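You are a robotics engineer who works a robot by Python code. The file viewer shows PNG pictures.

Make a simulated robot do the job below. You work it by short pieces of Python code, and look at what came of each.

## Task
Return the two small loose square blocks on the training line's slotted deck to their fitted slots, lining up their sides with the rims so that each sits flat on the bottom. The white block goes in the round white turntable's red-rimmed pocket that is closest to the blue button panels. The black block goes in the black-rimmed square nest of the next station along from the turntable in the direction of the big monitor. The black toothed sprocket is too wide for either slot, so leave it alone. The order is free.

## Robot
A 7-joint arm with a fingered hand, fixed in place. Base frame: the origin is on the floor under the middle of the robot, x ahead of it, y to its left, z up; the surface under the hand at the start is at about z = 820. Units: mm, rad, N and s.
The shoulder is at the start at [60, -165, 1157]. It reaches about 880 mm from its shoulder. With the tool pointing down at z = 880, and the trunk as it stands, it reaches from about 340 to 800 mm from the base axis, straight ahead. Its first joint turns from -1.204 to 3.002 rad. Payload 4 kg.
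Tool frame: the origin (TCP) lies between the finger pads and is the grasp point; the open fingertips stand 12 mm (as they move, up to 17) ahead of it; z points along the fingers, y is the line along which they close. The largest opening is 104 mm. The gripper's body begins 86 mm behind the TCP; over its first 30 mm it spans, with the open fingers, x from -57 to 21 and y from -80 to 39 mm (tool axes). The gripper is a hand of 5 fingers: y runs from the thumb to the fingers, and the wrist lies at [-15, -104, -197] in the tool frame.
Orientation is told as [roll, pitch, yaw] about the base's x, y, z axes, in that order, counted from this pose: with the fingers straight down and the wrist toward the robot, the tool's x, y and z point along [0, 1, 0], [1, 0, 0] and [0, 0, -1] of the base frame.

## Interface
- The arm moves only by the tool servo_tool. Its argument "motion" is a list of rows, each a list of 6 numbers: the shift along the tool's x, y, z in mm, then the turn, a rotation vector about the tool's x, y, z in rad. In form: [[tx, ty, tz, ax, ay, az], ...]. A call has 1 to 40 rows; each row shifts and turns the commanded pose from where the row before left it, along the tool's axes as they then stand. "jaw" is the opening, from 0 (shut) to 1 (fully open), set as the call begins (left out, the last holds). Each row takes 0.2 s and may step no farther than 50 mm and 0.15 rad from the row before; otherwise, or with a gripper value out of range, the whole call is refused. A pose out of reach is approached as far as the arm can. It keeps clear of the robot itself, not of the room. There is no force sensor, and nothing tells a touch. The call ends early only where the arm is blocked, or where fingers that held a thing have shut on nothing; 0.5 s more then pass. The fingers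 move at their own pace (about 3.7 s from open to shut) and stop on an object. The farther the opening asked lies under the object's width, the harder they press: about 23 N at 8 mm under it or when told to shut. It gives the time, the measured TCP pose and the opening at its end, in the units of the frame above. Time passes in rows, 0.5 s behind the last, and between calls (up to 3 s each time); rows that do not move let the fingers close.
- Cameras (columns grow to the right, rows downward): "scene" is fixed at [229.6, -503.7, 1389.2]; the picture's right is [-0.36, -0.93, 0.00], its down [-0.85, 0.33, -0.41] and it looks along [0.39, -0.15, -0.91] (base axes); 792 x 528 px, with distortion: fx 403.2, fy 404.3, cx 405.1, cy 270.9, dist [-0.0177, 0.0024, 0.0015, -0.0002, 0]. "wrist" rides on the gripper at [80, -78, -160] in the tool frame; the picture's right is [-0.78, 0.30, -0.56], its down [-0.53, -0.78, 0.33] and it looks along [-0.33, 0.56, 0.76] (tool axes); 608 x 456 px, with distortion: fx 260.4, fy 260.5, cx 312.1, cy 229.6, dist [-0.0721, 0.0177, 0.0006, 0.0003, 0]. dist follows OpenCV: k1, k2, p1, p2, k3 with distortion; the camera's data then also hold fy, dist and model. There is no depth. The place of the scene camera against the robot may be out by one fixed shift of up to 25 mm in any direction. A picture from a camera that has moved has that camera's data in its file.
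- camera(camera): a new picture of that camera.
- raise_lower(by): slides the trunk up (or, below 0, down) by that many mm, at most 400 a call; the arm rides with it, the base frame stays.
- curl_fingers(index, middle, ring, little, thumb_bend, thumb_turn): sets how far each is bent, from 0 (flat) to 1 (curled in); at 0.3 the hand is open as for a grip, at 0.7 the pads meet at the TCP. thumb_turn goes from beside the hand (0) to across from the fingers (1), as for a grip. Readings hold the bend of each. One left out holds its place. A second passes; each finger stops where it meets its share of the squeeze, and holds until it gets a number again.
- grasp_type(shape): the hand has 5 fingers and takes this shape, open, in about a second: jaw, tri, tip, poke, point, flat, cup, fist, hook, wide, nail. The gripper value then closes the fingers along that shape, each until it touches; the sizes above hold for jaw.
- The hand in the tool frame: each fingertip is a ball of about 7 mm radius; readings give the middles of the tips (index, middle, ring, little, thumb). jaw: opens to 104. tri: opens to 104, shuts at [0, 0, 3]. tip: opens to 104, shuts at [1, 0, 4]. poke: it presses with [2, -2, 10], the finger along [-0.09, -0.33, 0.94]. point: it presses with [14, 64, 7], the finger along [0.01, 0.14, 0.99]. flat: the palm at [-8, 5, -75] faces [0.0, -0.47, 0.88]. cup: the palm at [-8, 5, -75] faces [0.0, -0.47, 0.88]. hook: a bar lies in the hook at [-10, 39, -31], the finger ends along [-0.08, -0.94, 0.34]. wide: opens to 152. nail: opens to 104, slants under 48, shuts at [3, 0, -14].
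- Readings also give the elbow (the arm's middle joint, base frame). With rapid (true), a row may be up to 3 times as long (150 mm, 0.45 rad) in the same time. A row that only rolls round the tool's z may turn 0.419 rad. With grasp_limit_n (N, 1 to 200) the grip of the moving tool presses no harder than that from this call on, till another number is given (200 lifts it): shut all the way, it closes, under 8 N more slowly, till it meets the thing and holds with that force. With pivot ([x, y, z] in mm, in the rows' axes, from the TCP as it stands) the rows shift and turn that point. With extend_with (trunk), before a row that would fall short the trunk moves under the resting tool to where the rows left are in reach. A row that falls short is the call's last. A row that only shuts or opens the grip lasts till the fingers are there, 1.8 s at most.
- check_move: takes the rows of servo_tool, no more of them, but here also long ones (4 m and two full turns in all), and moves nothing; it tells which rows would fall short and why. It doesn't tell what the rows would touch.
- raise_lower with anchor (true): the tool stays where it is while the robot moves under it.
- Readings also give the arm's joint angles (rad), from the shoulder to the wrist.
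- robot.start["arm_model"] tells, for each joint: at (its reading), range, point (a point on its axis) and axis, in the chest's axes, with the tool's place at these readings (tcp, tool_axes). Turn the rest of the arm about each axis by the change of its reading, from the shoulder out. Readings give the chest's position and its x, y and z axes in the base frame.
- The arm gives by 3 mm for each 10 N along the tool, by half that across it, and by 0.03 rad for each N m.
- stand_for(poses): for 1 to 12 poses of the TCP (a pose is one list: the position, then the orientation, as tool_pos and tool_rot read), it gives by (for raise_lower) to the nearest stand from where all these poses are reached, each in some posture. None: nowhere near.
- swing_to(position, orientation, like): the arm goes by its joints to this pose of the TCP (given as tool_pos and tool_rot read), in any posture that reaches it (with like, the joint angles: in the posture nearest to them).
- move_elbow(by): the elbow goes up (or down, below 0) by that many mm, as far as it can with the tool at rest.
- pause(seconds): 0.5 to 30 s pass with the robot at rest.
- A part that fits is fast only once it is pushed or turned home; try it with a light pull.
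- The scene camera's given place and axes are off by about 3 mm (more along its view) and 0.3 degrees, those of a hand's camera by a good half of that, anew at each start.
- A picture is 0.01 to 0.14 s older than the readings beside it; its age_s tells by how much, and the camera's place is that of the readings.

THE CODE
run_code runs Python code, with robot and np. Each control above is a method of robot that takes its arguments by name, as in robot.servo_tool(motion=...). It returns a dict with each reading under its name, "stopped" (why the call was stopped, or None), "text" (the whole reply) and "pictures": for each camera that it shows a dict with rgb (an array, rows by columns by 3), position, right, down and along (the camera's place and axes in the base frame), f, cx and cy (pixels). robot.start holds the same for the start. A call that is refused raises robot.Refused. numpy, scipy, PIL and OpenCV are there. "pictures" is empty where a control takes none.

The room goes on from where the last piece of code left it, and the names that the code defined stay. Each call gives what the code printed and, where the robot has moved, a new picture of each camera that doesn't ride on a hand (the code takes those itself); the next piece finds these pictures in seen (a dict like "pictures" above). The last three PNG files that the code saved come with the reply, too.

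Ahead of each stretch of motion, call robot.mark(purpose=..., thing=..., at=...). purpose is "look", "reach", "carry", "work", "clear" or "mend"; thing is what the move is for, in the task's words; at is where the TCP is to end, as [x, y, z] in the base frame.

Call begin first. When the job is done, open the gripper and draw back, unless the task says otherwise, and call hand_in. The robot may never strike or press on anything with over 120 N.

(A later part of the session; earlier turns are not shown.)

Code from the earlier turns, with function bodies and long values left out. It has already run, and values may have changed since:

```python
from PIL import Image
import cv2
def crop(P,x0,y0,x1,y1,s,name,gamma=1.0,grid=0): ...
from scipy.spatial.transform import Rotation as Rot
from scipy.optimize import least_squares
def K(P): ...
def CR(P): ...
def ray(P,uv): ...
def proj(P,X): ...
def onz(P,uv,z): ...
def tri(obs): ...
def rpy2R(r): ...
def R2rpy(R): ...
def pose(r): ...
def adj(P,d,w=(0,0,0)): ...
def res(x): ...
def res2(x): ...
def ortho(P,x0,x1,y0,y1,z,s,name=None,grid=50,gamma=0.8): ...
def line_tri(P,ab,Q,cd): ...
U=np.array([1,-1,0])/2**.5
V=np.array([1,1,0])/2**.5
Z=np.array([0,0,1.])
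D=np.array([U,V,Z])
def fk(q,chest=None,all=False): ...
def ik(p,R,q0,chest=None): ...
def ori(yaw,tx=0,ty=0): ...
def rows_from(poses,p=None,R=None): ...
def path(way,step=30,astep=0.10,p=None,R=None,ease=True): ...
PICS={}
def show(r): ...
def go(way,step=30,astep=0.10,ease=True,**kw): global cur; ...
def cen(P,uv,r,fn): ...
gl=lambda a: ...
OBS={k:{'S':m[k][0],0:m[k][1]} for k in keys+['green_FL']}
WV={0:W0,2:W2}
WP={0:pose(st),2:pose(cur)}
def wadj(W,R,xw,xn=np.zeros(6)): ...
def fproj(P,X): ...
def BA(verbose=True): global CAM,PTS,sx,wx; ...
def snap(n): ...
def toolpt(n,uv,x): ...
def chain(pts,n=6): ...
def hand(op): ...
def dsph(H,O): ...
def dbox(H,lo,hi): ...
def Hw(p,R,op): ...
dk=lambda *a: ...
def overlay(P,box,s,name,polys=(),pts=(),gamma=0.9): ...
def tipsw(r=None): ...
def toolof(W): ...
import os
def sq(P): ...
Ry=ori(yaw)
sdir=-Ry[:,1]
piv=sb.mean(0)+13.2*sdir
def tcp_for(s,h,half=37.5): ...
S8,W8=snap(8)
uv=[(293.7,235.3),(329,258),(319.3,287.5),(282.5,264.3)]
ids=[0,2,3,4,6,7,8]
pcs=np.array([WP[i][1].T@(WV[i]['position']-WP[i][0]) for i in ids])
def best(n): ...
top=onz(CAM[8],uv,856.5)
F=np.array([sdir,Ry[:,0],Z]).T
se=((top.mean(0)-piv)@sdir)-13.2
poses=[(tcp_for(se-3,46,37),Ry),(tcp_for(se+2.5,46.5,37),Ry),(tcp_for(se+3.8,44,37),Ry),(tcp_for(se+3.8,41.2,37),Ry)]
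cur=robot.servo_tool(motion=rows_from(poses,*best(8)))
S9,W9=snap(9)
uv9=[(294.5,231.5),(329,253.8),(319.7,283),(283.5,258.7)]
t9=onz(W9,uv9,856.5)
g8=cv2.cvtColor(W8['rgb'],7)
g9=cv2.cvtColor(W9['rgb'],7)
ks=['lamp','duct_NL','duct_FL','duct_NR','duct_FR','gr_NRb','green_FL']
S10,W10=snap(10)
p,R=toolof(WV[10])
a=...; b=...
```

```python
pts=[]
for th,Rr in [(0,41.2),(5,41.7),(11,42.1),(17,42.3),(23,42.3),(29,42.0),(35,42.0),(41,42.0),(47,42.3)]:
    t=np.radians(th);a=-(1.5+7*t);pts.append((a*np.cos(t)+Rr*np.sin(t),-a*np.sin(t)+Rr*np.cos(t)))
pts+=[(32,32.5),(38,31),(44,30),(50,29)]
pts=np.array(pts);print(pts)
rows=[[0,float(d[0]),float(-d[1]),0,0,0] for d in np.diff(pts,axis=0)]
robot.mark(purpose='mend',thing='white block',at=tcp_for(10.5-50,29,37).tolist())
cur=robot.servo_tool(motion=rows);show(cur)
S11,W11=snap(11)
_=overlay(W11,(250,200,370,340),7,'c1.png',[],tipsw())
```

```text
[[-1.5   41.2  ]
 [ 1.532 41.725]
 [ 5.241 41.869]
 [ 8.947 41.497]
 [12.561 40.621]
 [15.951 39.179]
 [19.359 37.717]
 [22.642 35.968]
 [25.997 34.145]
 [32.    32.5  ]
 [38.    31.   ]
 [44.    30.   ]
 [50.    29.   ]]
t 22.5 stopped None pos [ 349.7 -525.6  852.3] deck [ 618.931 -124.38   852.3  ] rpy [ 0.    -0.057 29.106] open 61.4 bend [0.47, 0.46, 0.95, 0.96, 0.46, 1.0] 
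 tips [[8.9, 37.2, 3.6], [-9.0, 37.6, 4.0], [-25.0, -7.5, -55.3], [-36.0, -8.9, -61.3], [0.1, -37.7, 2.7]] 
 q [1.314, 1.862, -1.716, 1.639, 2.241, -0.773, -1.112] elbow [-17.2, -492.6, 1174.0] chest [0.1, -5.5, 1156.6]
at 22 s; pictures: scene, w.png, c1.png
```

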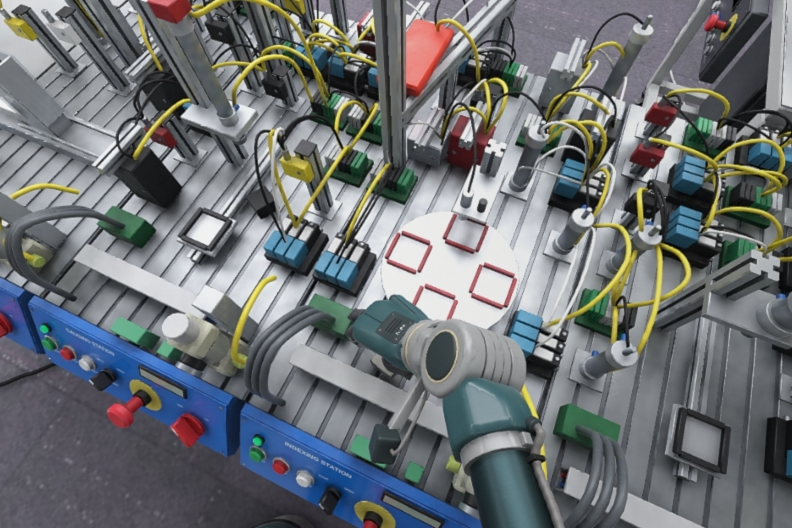

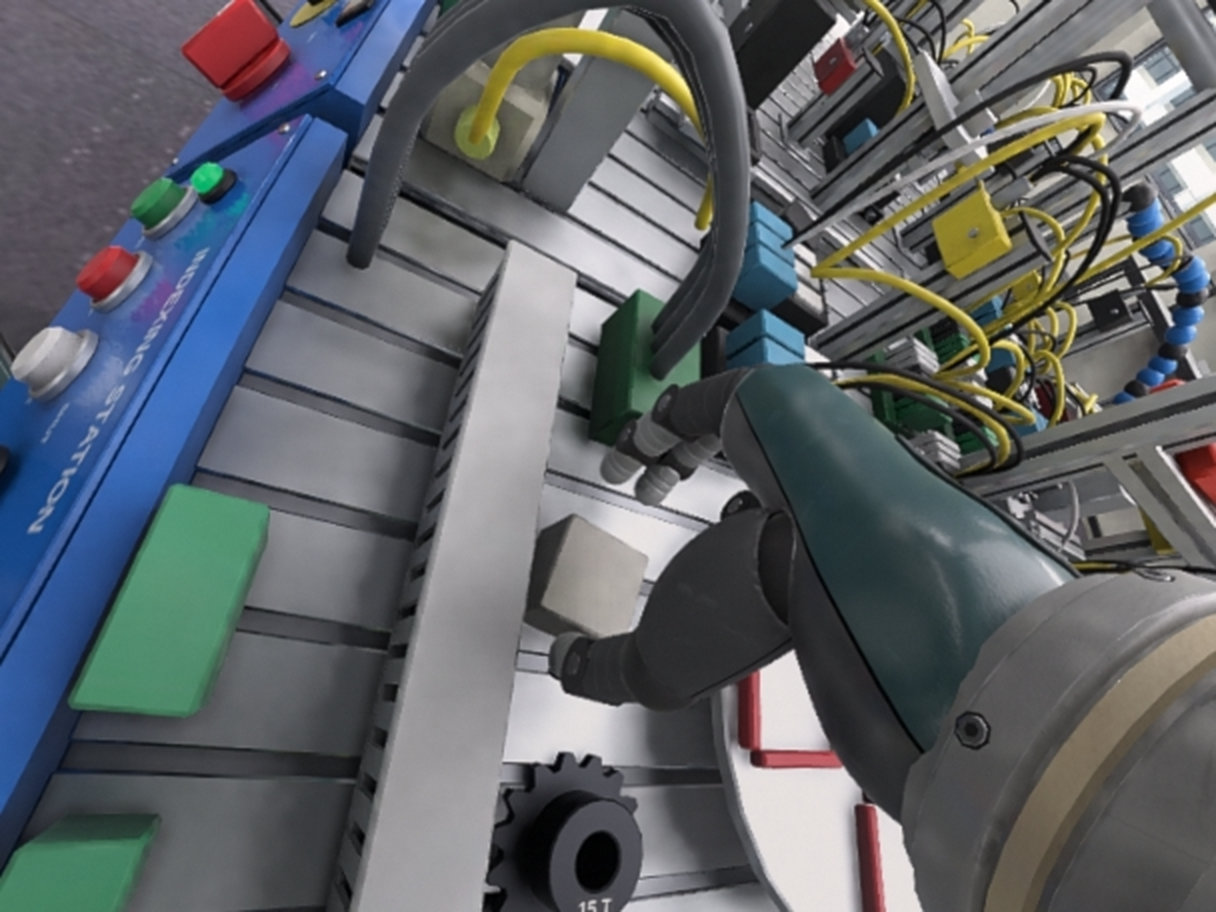

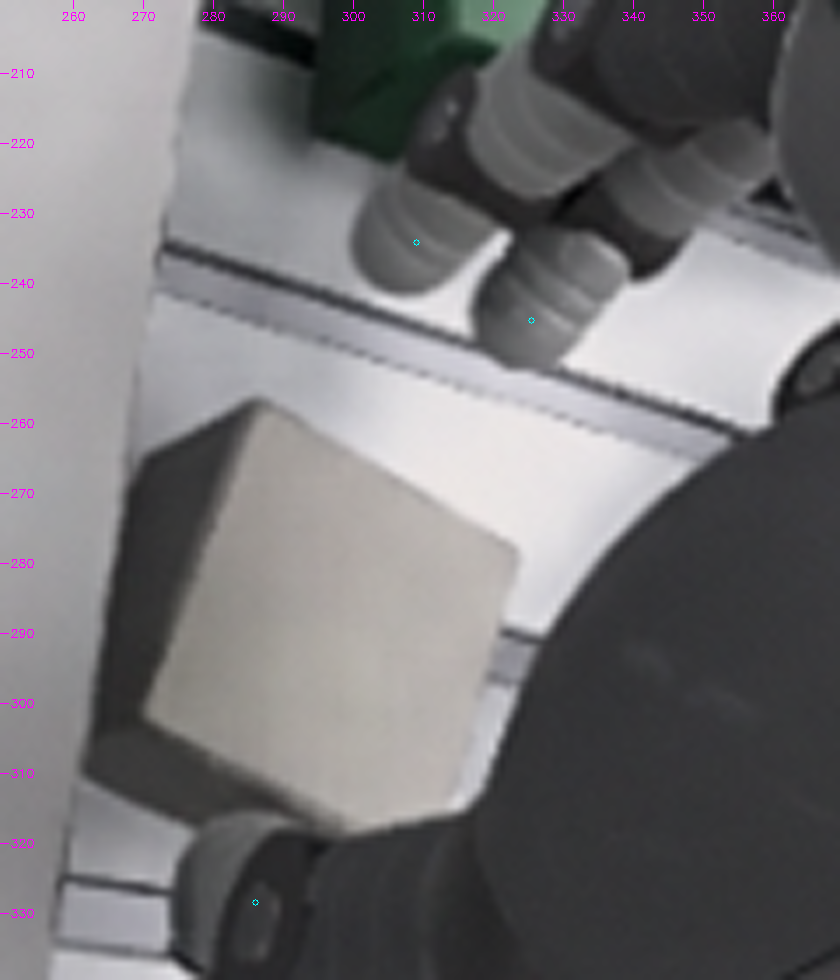

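```python
OBS['lamp'][11]=cen(W11,(103,89),9,gl)
def track(i,j,ks):
    a=np.array([OBS[k][i] for k in ks],np.float32);g=fproj(CAM[j],np.array([PTS[k] for k in ks])).astype(np.float32)
    b,s_,e_=cv2.calcOpticalFlowPyrLK(cv2.cvtColor(WV[i]['rgb'],7),cv2.cvtColor(WV[j]['rgb'],7),a,g.copy(),winSize=(11,11),maxLevel=1,flags=cv2.OPTFLOW_USE_INITIAL_FLOW)
    print(b-g)
    for k,x in zip(ks,b): OBS[k][j]=tuple(map(float,x))
track(7,11,['duct_NL','duct_FL','gr_NRb'])
for i in (9,10): WV.pop(i,None)
OBS.pop('t_NL');OBS.pop('t_NR')
BA(False)
c3=onz(CAM[11],[(286.5,255.5),(324.3,278),(269.7,302.2)],847.3);c3=np.array([c3[0],c3[1],c3[1]+c3[2]-c3[0],c3[2]]);cw_=sq(c3)
print(D@onz(CAM[11],(260.5,310),820.5),D@c3[3]);p,R=best(11);print(D@p,np.degrees(R2rpy(R)),D@toolof(CAM[11])[0])
# pocket: fit the red bars in all views
def redmask(P):
    a=P['rgb'].astype(float);return np.clip(((a[...,0]-0.5*(a[...,1]+a[...,2]))/(a[...,0]+10)-0.1)/0.3,0,1)
def bars(x):
    cu,cv,z,an,half,w,h,L=x;e1=np.cos(an)*U+np.sin(an)*V;e2=np.cross(Z,e1);c=dk(cu,cv,z);out=[]
    for a,b in((e1,e2),(-e1,e2),(e2,e1),(-e2,e1)):
        out.append(np.array([c+a*(half+i*w)+b*j*L/2+Z*k*h for i in(0,1) for j in(-1,1) for k in(0,1)]))
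    return out
x0=np.array([706,-161.5,859.5,0,23.5,4.5,4,47])
def ovb(P,box,s,name,x):
    im=crop(P,*box,s,name,1,10)
    for b in bars(x):
        q=(fproj(P,b)-box[:2]+.5)*s;cv2.polylines(im,[cv2.convexHull(q.astype(np.int32))],True,(0,255,0),1,cv2.LINE_AA)
    Image.fromarray(im).save(name)
ovb(CAM['S'],(400,275,465,340),12,'c1.png',x0);ovb(CAM[6],(270,275,355,365),9,'c2.png',x0);ovb(CAM[11],(350,325,430,395),10,'c3.png',x0)
```

```text
[[ 0.231  0.283]
 [-0.036 -0.365]
 [-0.61   0.773]]
cost 38.6640041952847 
 [[-9.46  -2.535 24.714 -0.848  1.729 -1.848]
 [ 0.535  0.494 -0.872  0.232 -0.025 -0.47 ]
 [-0.059 -0.085  0.145 -0.675  0.307  0.29 ]
 [-0.088 -0.118 -0.09  -0.592  0.415 -0.438]
 [-0.2    0.262  0.024  0.7    0.466  0.869]
 [ 0.165 -0.398 -0.137 -1.166 -0.227 -0.725]
 [-0.115  0.139  0.145  0.839 -0.064  0.357]
 [ 0.116 -0.053 -0.419 -0.834  0.424 -0.331]
 [ 0.145  0.205  0.219  1.421 -0.759  0.117]
 [ 0.043  0.029  0.06   0.169 -0.232  0.18 ]]
center [ 343.374 -529.634  847.3  ] [ 617.31  -131.706  847.3  ] sides [37.1, 37.1, 37.1, 37.1] angles [-59.7, -148.0, 120.3, 32.0]
[ 600.47  -147.003  820.5  ] [ 595.202 -145.056  847.3  ]
[ 619.357 -124.553  852.308] [ 0.008 -0.053 29.14 ] [ 619.38  -123.983  853.251]
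at 22 s; pictures: c1.png, c2.png, c3.png
```

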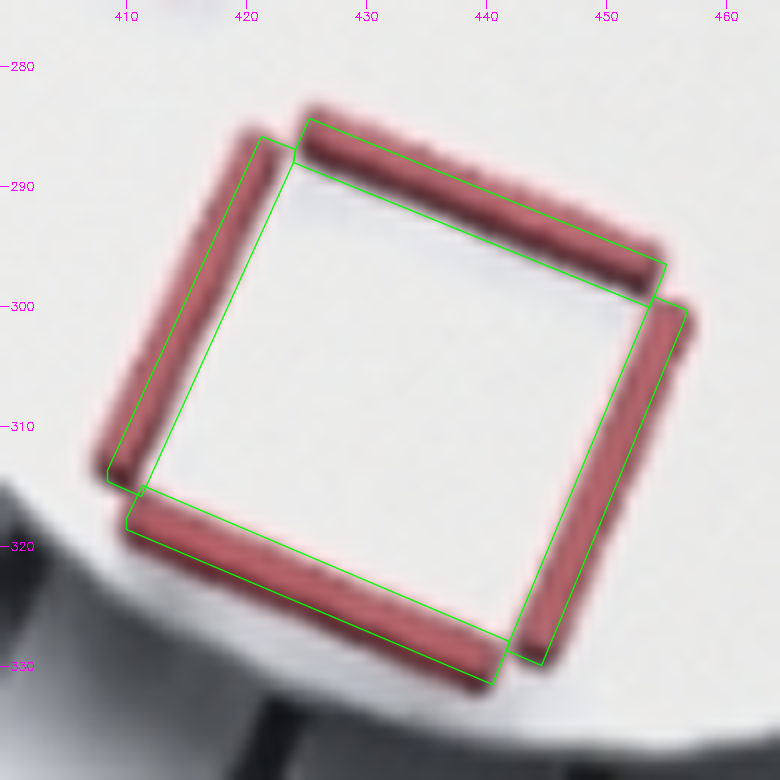

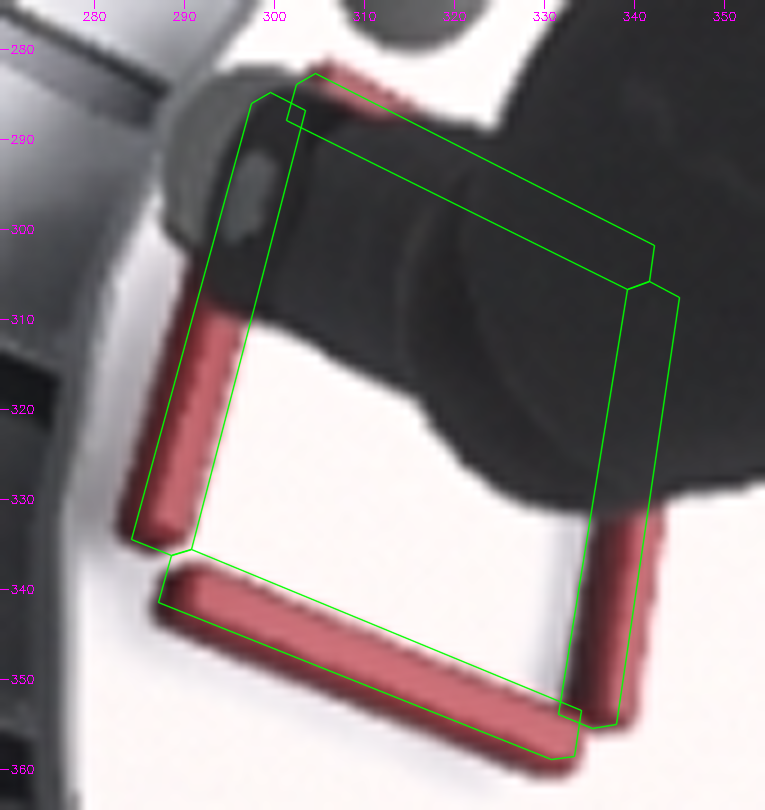

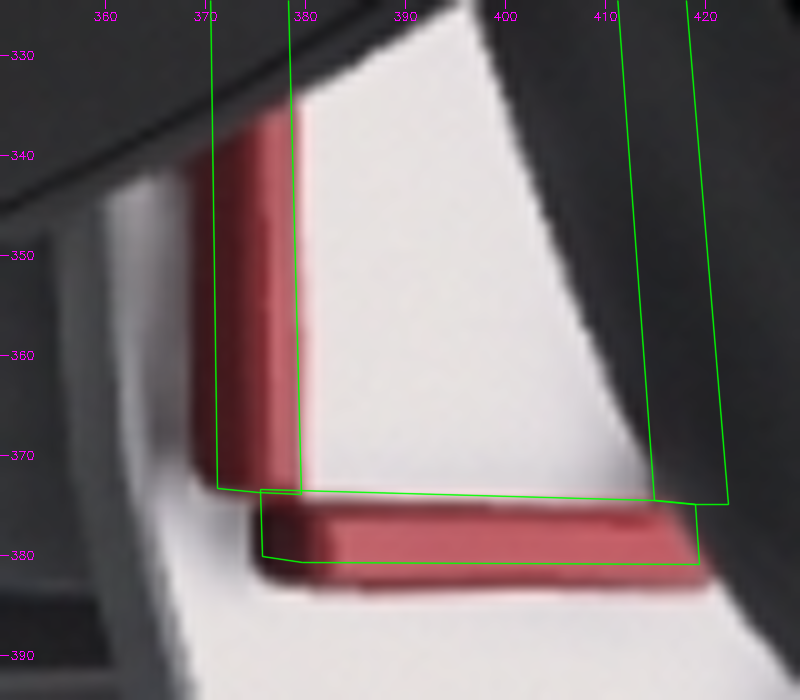

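```python
def go(way,step=30,astep=0.10,ease=True,frm=None,**kw):
    global cur
    p,R=frm if frm is not None else pose(cur)
    cur=robot.servo_tool(motion=rows_from(path(way,step,astep,p,R,ease=ease),p,R),**kw);show(cur);return cur
g=dk(617.3,-131.6,838.7);Rg=ori(31,0,0)
robot.mark(purpose='mend',thing='white block',at=g.tolist())
go([(dk(617.7,-130.2,847),ori(30.5)),(g,Rg)],step=6,frm=best(11),jaw=0.52)
S12,W12=snap(12)
cur=robot.servo_tool(motion=[[0]*6]*2,jaw=0.0,grasp_limit_n=20);show(cur)
S13,W13=snap(13)
def pair(A,B,box,s,name,g=0.8):
    a=crop(A,*box,s,name,g,10);b=crop(B,*box,s,name,g,10);Image.fromarray(np.hstack([a,b])).save(name)
pair(W12,W13,(255,220,350,340),8,'c1.png')
print(tipsw()@D.T,D@best(13)[0])
```

```text
t 23.6 stopped None pos [ 344.3 -529.2  839.5] deck [ 617.658 -130.744  839.5  ] rpy [ 0.057 -0.172 31.054] open 54.4 bend [0.49, 0.49, 0.95, 0.96, 0.51, 1.0] 
 tips [[7.6, 33.8, 3.9], [-9.4, 34.5, 4.4], [-25.2, -7.0, -56.4], [-35.8, -8.0, -62.3], [-1.0, -35.2, 2.1]] 
 q [1.328, 1.85, -1.765, 1.604, 2.295, -0.78, -1.208] elbow [-14.1, -495.7, 1172.7] chest [0.1, -5.6, 1156.6]
t 25.5 stopped None pos [ 344.2 -528.9  839.5] deck [ 617.375 -130.603  839.5  ] rpy [ 0.057 -0.172 31.054] open 30.3 bend [0.59, 0.59, 1.0, 1.0, 0.56, 1.0] 
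 tips [[8.4, 22.3, 4.2], [-8.8, 21.8, 3.4], [-24.6, -7.5, -61.6], [-36.6, -7.7, -67.8], [0.1, -24.4, 3.0]] 
 q [1.328, 1.852, -1.765, 1.604, 2.293, -0.78, -1.206] elbow [-14.1, -495.7, 1172.7] chest [0.0, -5.5, 1156.6]
[[ 614.596 -106.922  835.375]
 [ 631.169 -111.555  836.157]
 [ 639.458 -144.004  901.053]
 [ 651.057 -147.11   907.24 ]
 [ 611.397 -154.25   836.427]] [ 617.614 -130.791  839.191]
at 26 s; pictures: scene, w.png, c1.png
```

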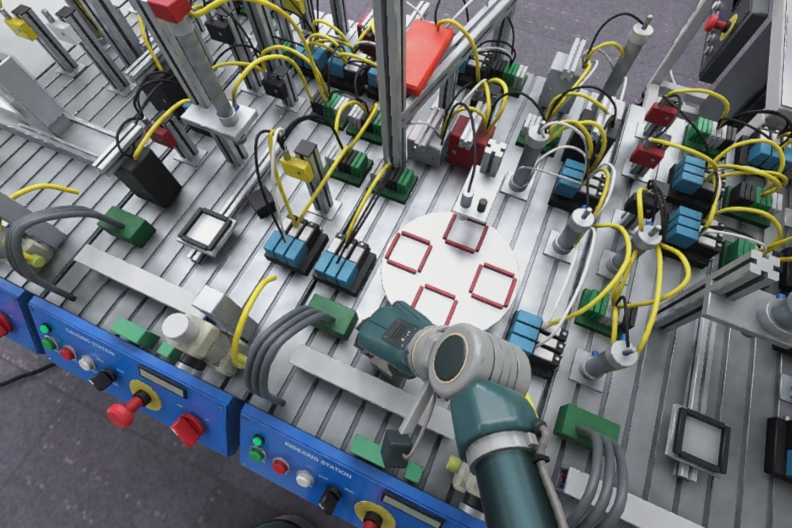

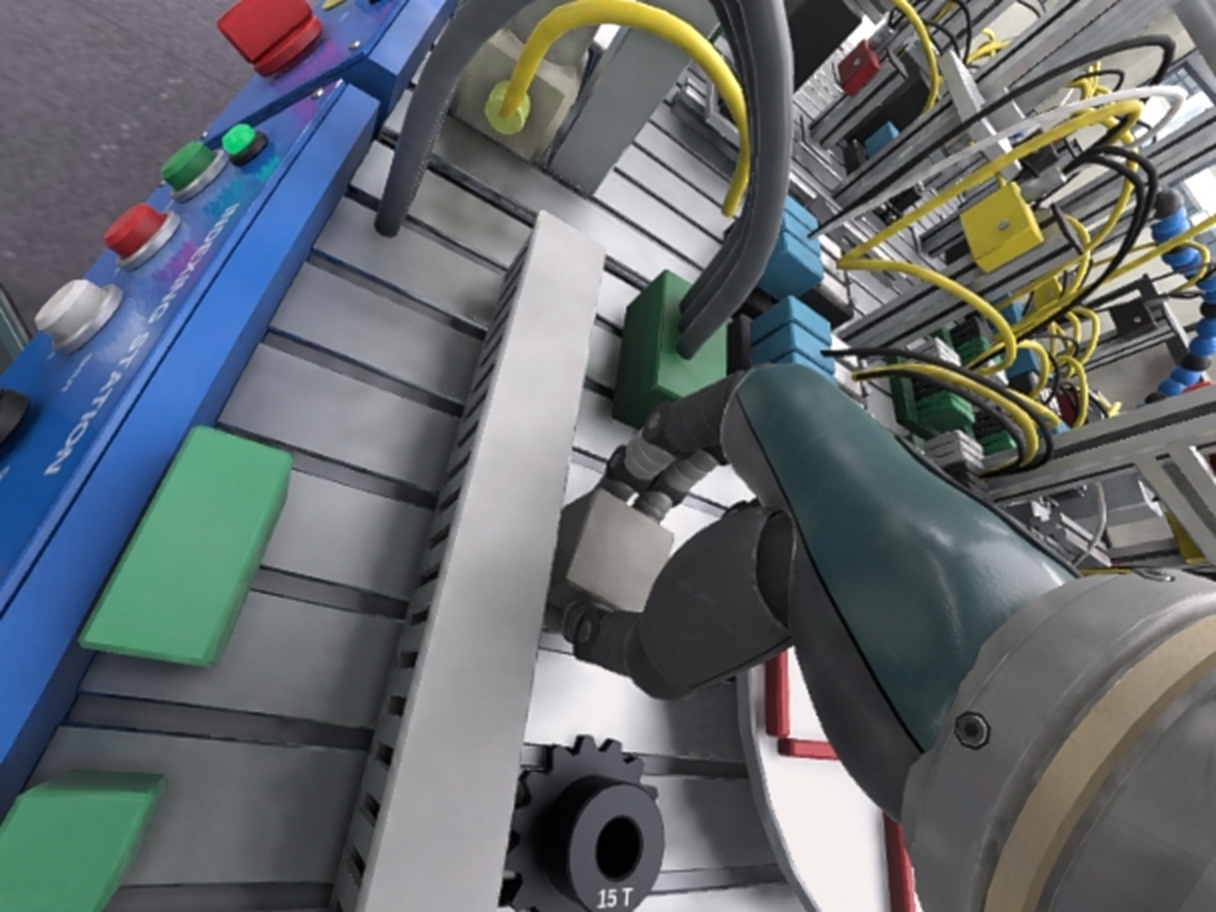

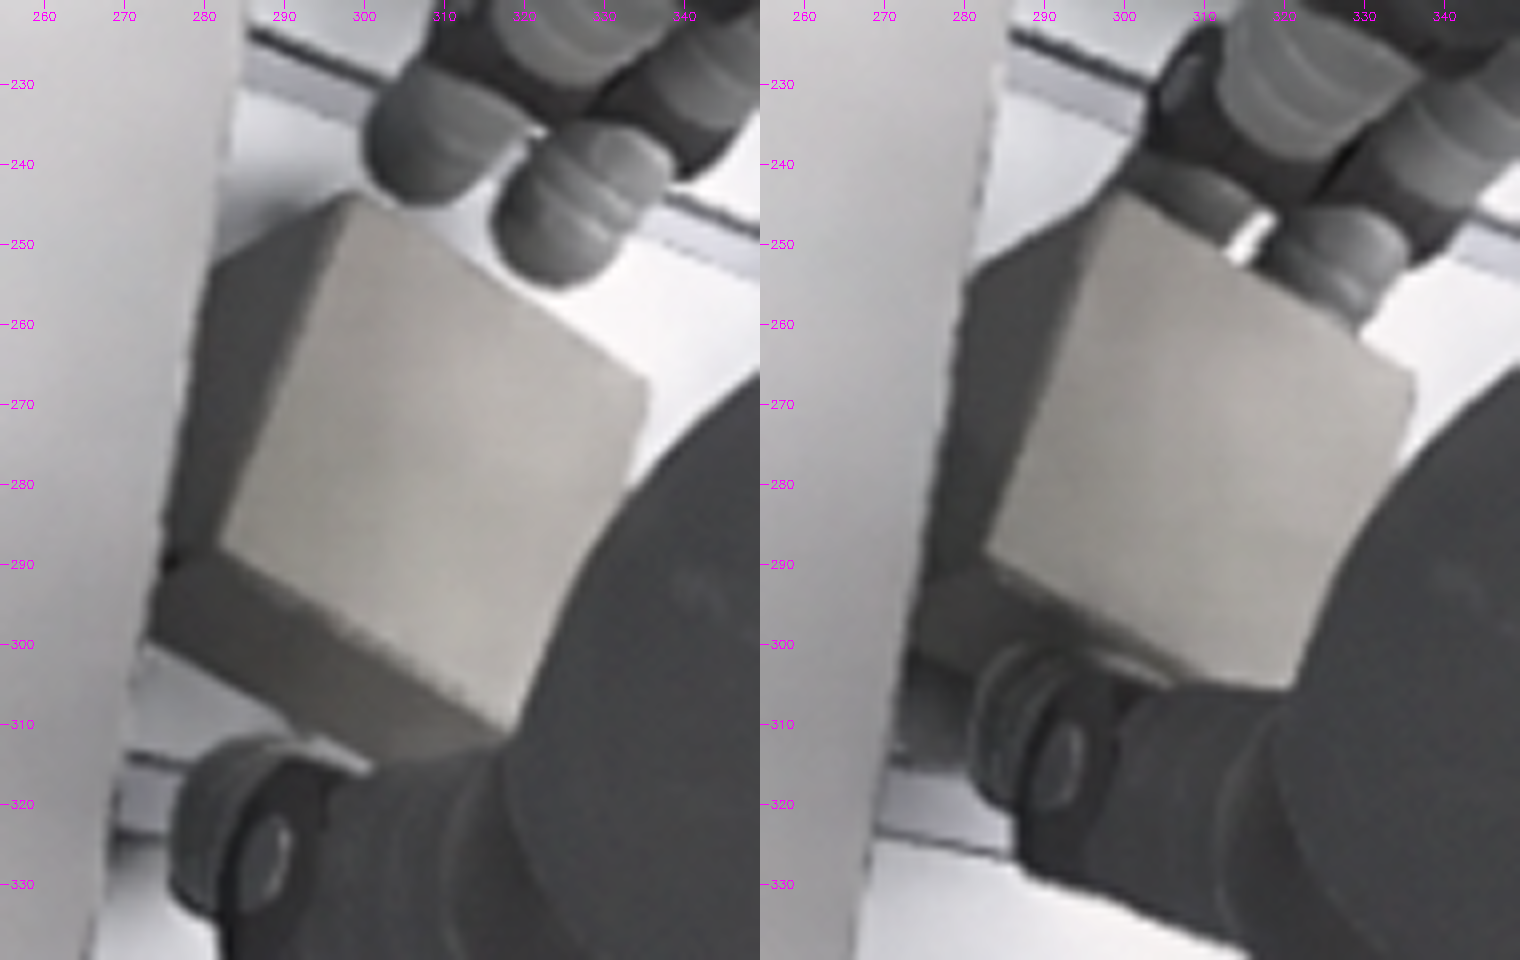

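```python
robot.mark(purpose='carry',thing='white block',at=dk(706,-161.5,877).tolist())
go([(dk(618.5,-131,859),Rg)],step=6,frm=best(13))
S14,W14=snap(14)
pair(W13,W14,(255,220,350,340),8,'c1.png')
```

```text
t 26.7 stopped None pos [ 344.5 -530.6  858.3] deck [ 618.789 -131.593  858.3  ] rpy [ 0.115  0.229 31.054] open 30.6 bend [0.59, 0.59, 1.0, 1.0, 0.56, 1.0] 
 tips [[8.4, 22.3, 4.2], [-8.8, 21.8, 3.4], [-25.5, -4.8, -65.3], [-37.1, -5.6, -70.9], [0.1, -24.4, 3.0]] 
 q [1.319, 1.871, -1.698, 1.627, 2.248, -0.822, -1.148] elbow [-20.9, -493.3, 1175.3] chest [0.0, -5.5, 1156.6]
at 27 s; pictures: scene, w.png, c1.png
```

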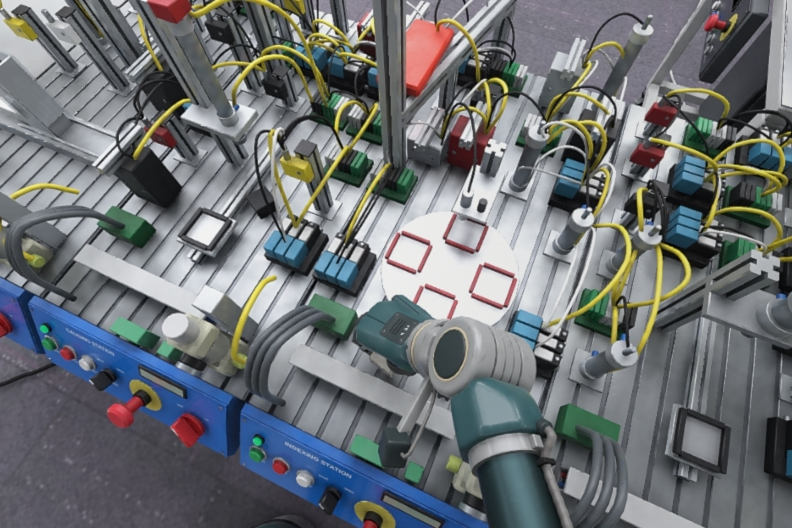

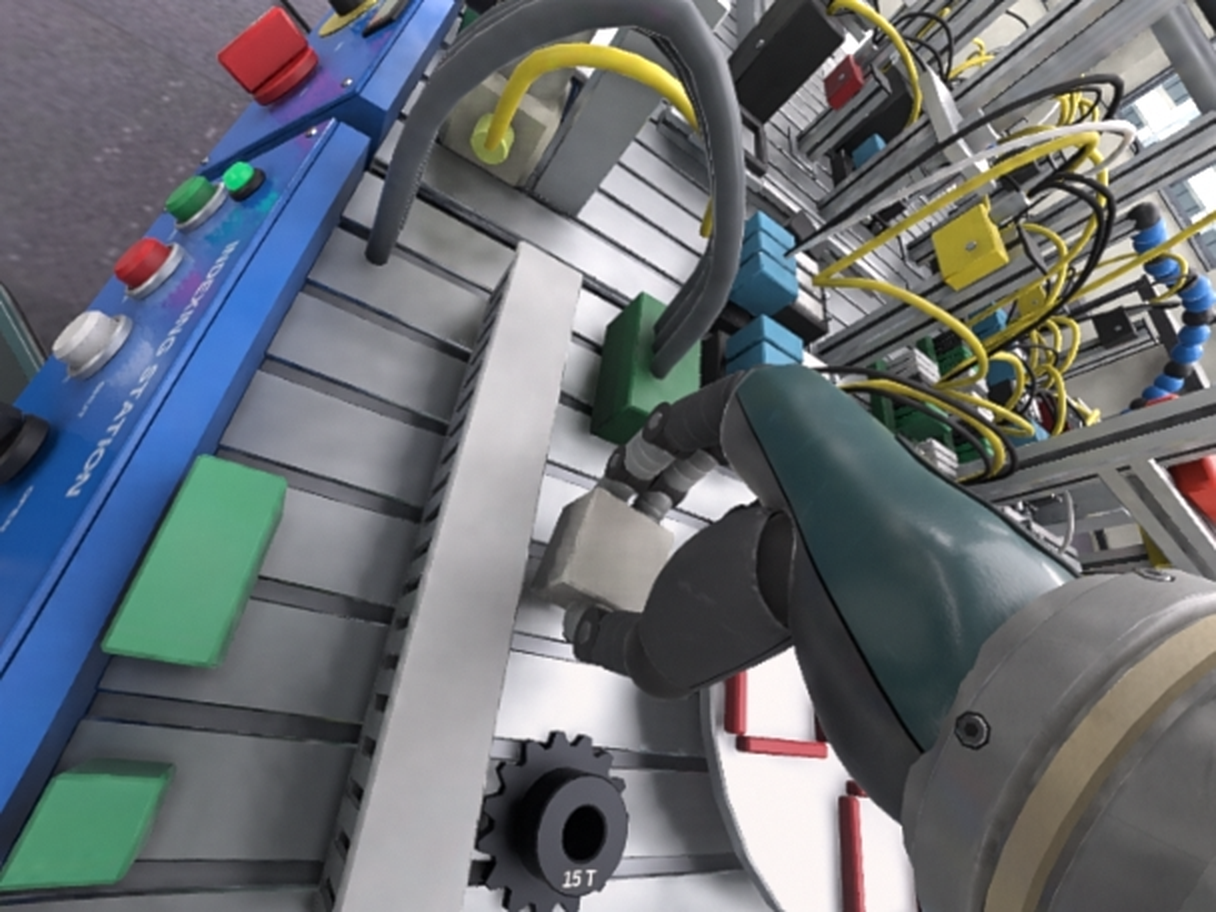

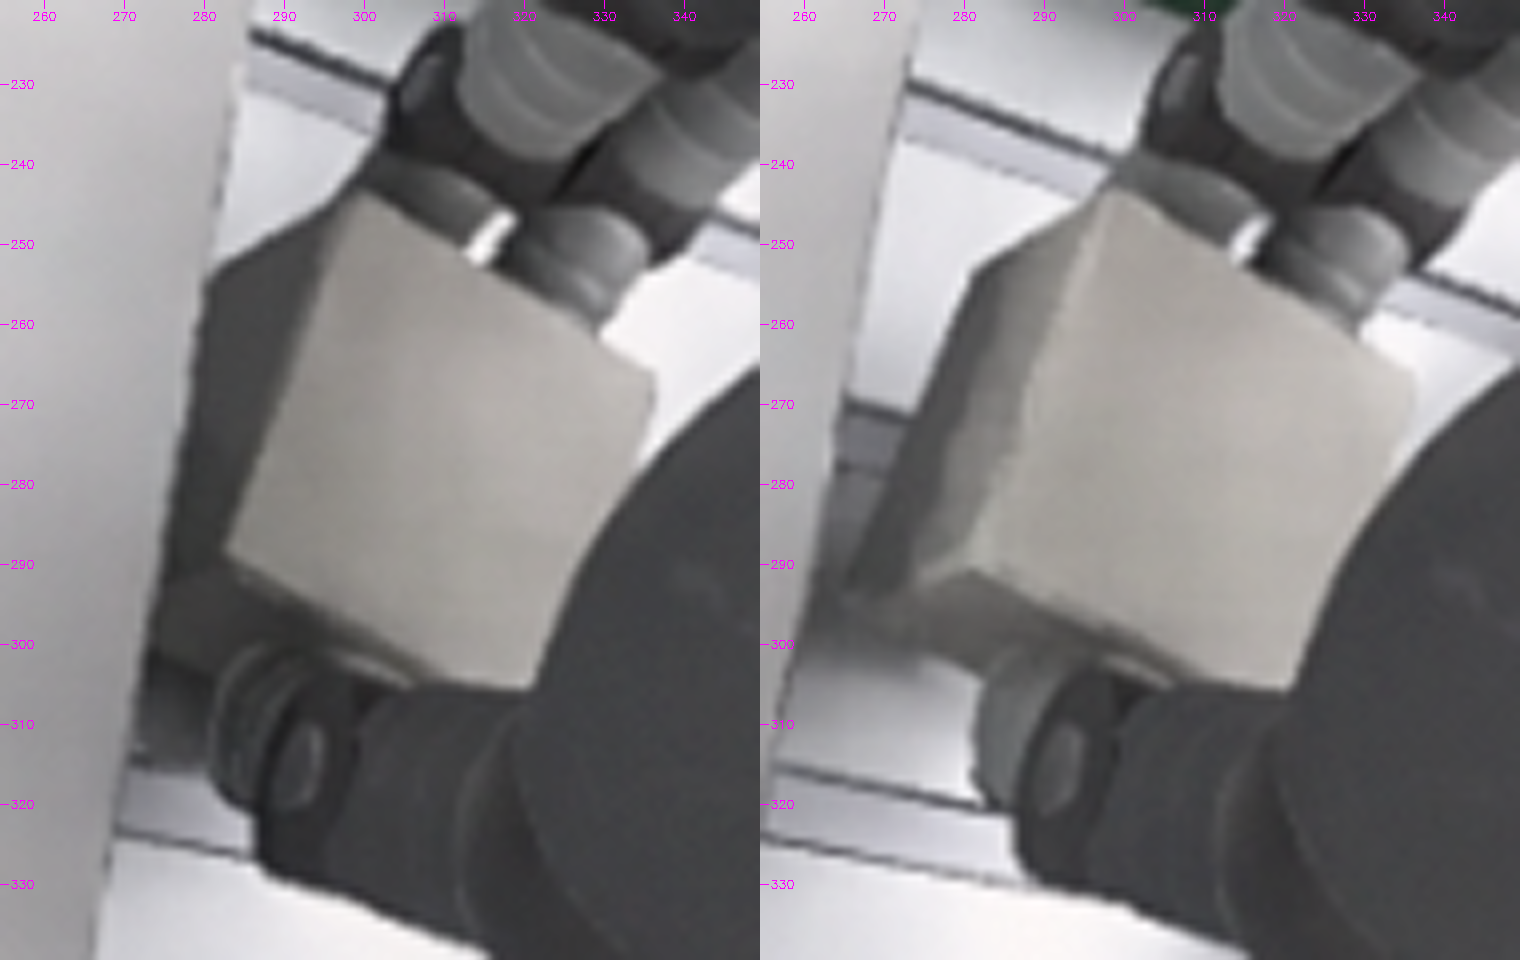

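```python
c3=onz(CAM[13],[(299.3,242.3),(337.3,266),(282.3,288.7)],847.5);c3=np.array([c3[0],c3[1],c3[1]+c3[2]-c3[0],c3[2]]);cw_=sq(c3)
p,R=toolof(WV[13]);inh=(c3-p)@R;print(inh,inh.mean(0),np.degrees(R2rpy(R)))
e1=c3[1]-c3[0];e2=c3[0]-c3[3];byaw=np.degrees(np.arctan2(e1[1],e1[0])+np.arctan2(e2[1],e2[0]))/2+45
dy=byaw-np.degrees(R2rpy(R))[2];print(byaw,dy)
Rp=ori(45-dy);off=Rp@inh.mean(0);off[2]=0
tp=dk(706,-162,891)-off
way=[(dk(626,-135,888),ori(33)),(dk(665,-150,899),ori(38)),(tp,Rp)]
print([(D@p).round(0) for p,R in path(way,step=13)])
go(way,step=13,frm=best(14))
S15,W15=snap(15)
x0=np.array([706,-161.8,858,0,24,5,6,48])
ovb(W15,(250,220,380,350),7,'c1.png',x0);ovb(S15,(390,260,480,350),9,'c2.png',x0)
```

```text
center [ 343.87  -528.792  847.5  ] [ 617.065 -130.76   847.5  ] sides [36.8, 37.0, 36.8, 37.0] angles [-57.5, -147.2, 122.5, 32.8]
[[ 19.767  18.095  -8.545]
 [-17.034  18.909  -8.657]
 [-18.079 -18.034  -8.685]
 [ 18.721 -18.848  -8.574]] [ 0.844  0.03  -8.615] [ 0.174 -0.039 31.19 ]
32.63412480359055 1.4443802976286015
[array([ 619., -132.,  867.]), array([ 621., -133.,  877.]), array([ 625., -134.,  886.]), array([ 631., -137.,  891.]), array([ 643., -142.,  896.]), array([ 657., -147.,  898.]), array([ 670., -152.,  899.]), array([ 681., -155.,  898.]), array([ 692., -158.,  896.]), array([ 700., -160.,  893.]), array([ 707., -162.,  891.])]
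t 30.1 stopped None pos [ 385.7 -614.9  891.1] deck [ 707.531 -162.069  891.1  ] rpy [-0.172  0.344 43.258] open 29.9 bend [0.58, 0.59, 1.0, 1.0, 0.57, 1.0] 
 tips [[8.4, 22.3, 4.2], [-8.8, 21.8, 3.4], [-25.5, -4.4, -64.7], [-37.1, -5.6, -70.9], [2.0, -25.2, 2.7]] 
 q [1.358, 1.616, -1.599, 1.059, 2.349, -1.255, -1.497] elbow [63.0, -508.6, 1157.0] chest [0.6, -6.0, 1156.6]
at 30 s; pictures: scene, w.png, c1.png, c2.png
```

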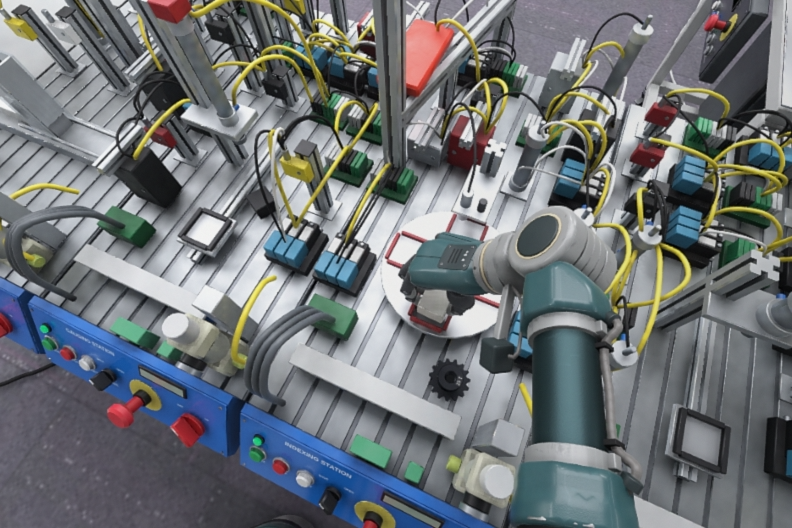

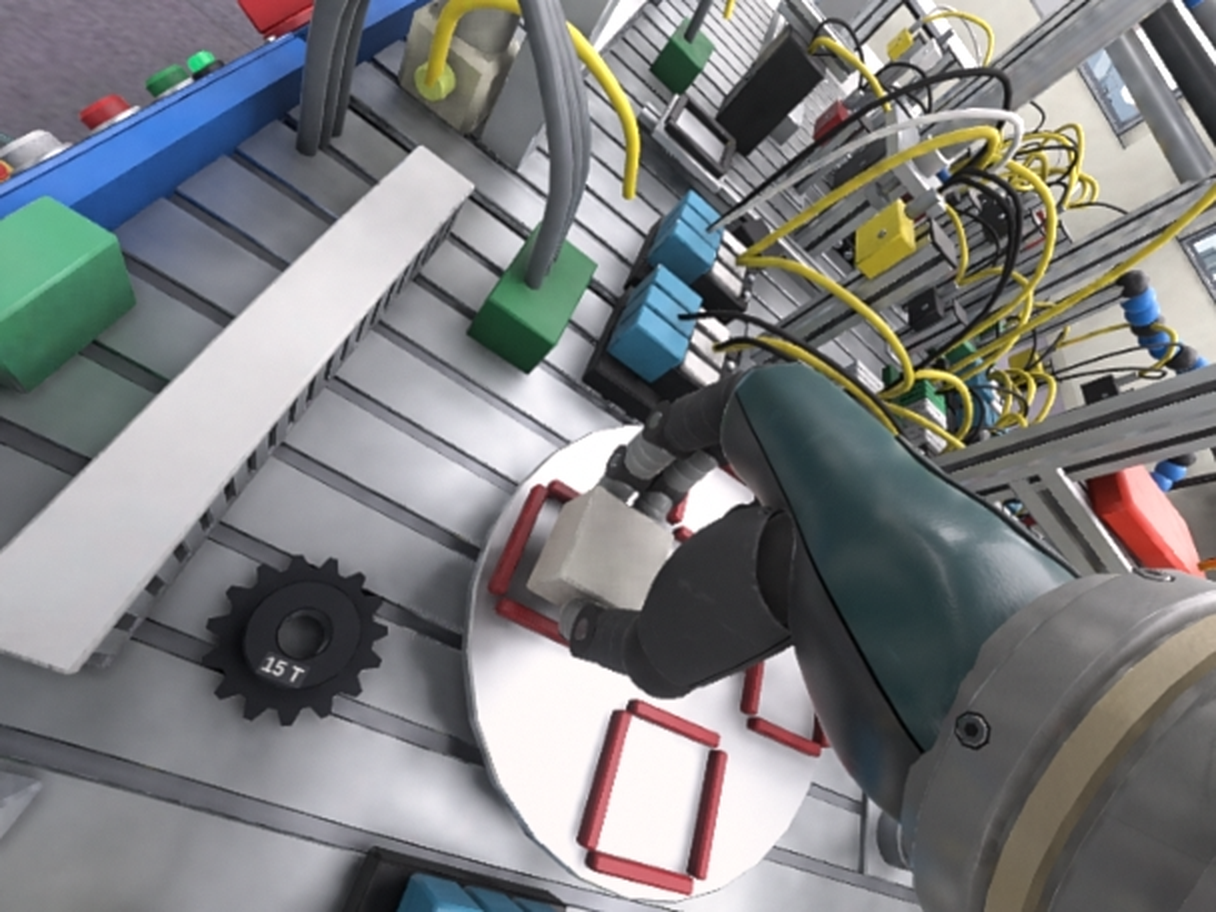

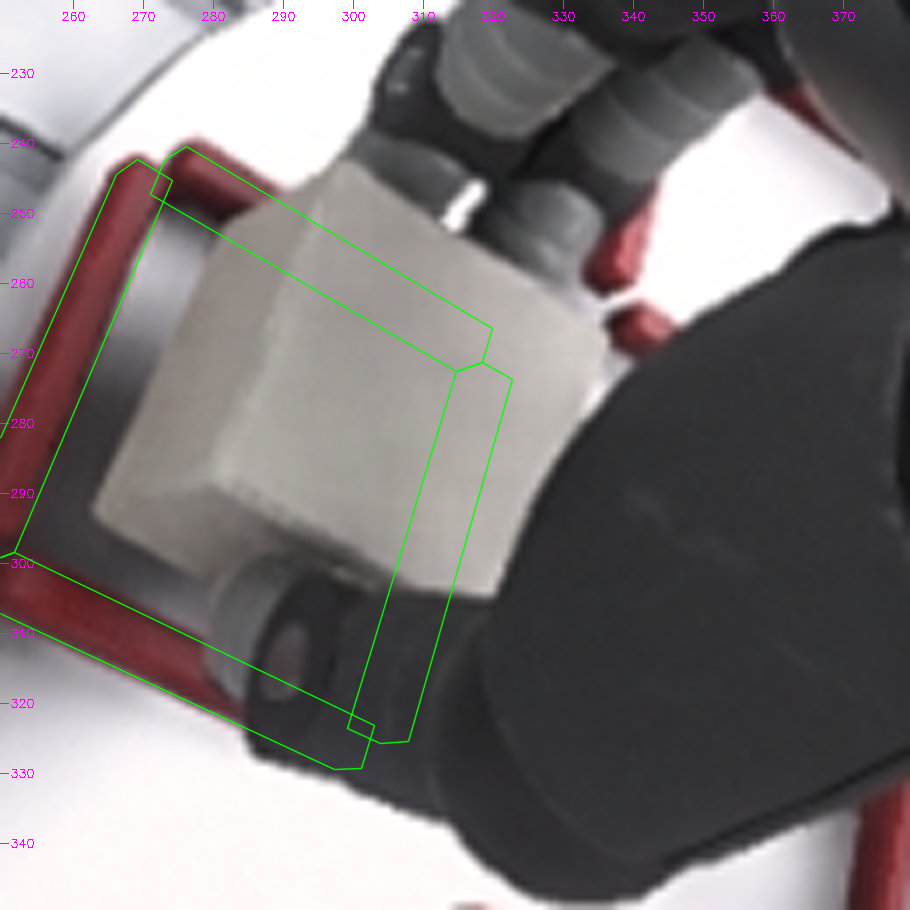

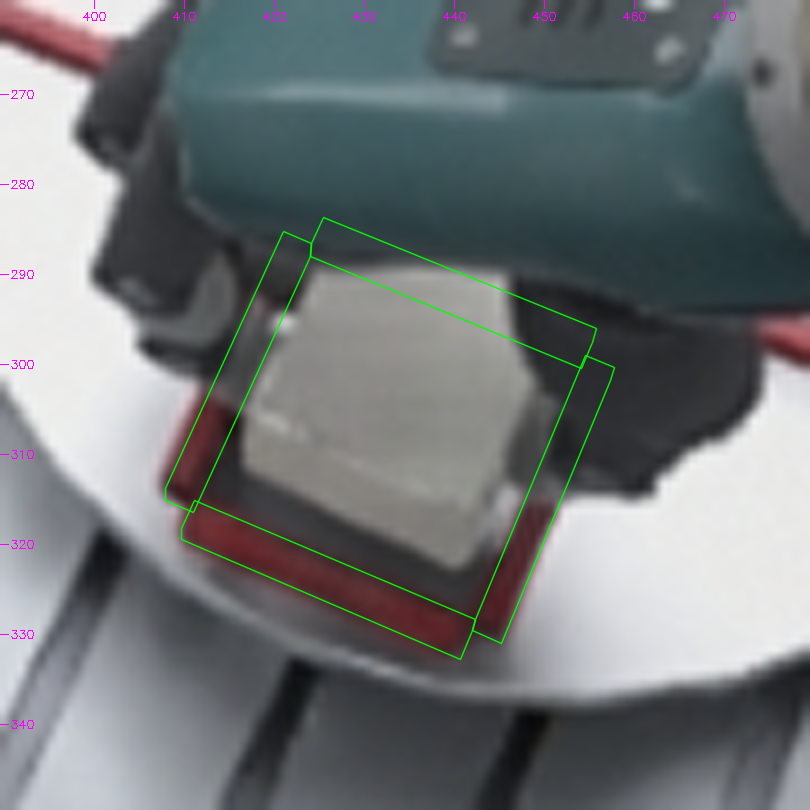

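```python
CN={'NL':(-1,1),'FL':(1,1),'FR':(1,-1),'NR':(-1,-1)}
def corner(x,k,w,h):
    a,b=CN[k[:2]];return (x[:3]+Rot.from_rotvec(x[3:6]).apply([a*w/2,b*w/2,h if k[2]=='t' else 0]))@D
def fitbox(obs,x0,w=36.8,h=27):
    o=least_squares(lambda x:np.concatenate([proj(P,corner(x,k,w,h))-uv for P,k,uv in obs]),x0,x_scale=[1,1,1,.03,.03,.03])
    print('bottom centre (deck)',o.x[:3],'rot deg',np.degrees(o.x[3:]),'rms',np.sqrt(np.mean(o.fun**2)));return o.x
xb=fitbox([(W15,'NLt',(298.7,241.5)),(W15,'FLt',(336.8,265)),(W15,'NRt',(281,288)),(W15,'NRb',(262.3,292.7)),(W15,'NLb',(281,252.5)),
 (S15,'NLt',(416.5,304.7)),(S15,'NRt',(441.3,315.7)),(S15,'NLb',(416.3,312)),(S15,'NRb',(440.7,323.3))],np.array([706,-162,872,0,0,0.]))
p,R=best(15);print(D@p,np.degrees(R2rpy(R)))
d=np.array([706,-161.6])-xb[:2]
if np.abs(d).max()<3 and np.abs(np.degrees(xb[3:])).max()<4:
    tgt=p+dk(d[0],d[1],0);tgt[2]=876.3
    go([(tgt,ori(np.degrees(R2rpy(R)[2]-xb[5])))],step=4,frm=(p,R))
    S16,W16=snap(16)
    pair(W15,W16,(240,220,350,340),7,'c1.png');ovb(S16,(390,260,480,350),9,'c2.png',x0)
    print(D@best(16)[0],robot.check_move(motion=[[0]*6])['text'],tipsw())
```

```text
bottom centre (deck) [ 704.725 -162.796  872.533] rot deg [-0.636  0.657 -1.131] rms 0.6358942208012611
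[ 707.069 -162.588  891.461] [-0.103  0.283 43.236]
t 31.4 stopped None pos [ 387.3 -616.1  879. ] deck [ 709.511 -161.786  879.   ] rpy [-0.172 -0.401 44.576] open 29.9 bend [0.58, 0.59, 1.0, 1.0, 0.56, 1.0] 
 tips [[7.8, 22.1, 3.9], [-8.8, 21.8, 3.4], [-25.5, -4.4, -64.7], [-37.1, -5.6, -70.9], [0.5, -24.9, 3.3]] 
 q [1.33, 1.587, -1.621, 1.018, 2.405, -1.25, -1.566] elbow [73.5, -506.0, 1151.4] chest [0.1, -5.5, 1156.7]
[ 708.617 -161.607  878.31 ] every row is in reach
fingertips at the last pose, as now bent (base frame): [[397.0, -594.0, 872.0], [409.0, -606.0, 874.0], [402.0, -636.0, 941.0], [409.0, -646.0, 947.0], [369.0, -632.0, 873.0]] [[ 397.595 -595.022  875.231]
 [ 409.028 -607.059  875.779]
 [ 401.604 -637.532  943.744]
 [ 408.847 -646.655  949.97 ]
 [ 369.236 -633.21   875.524]]
at 31 s; pictures: scene, w.png, c1.png, c2.png
```

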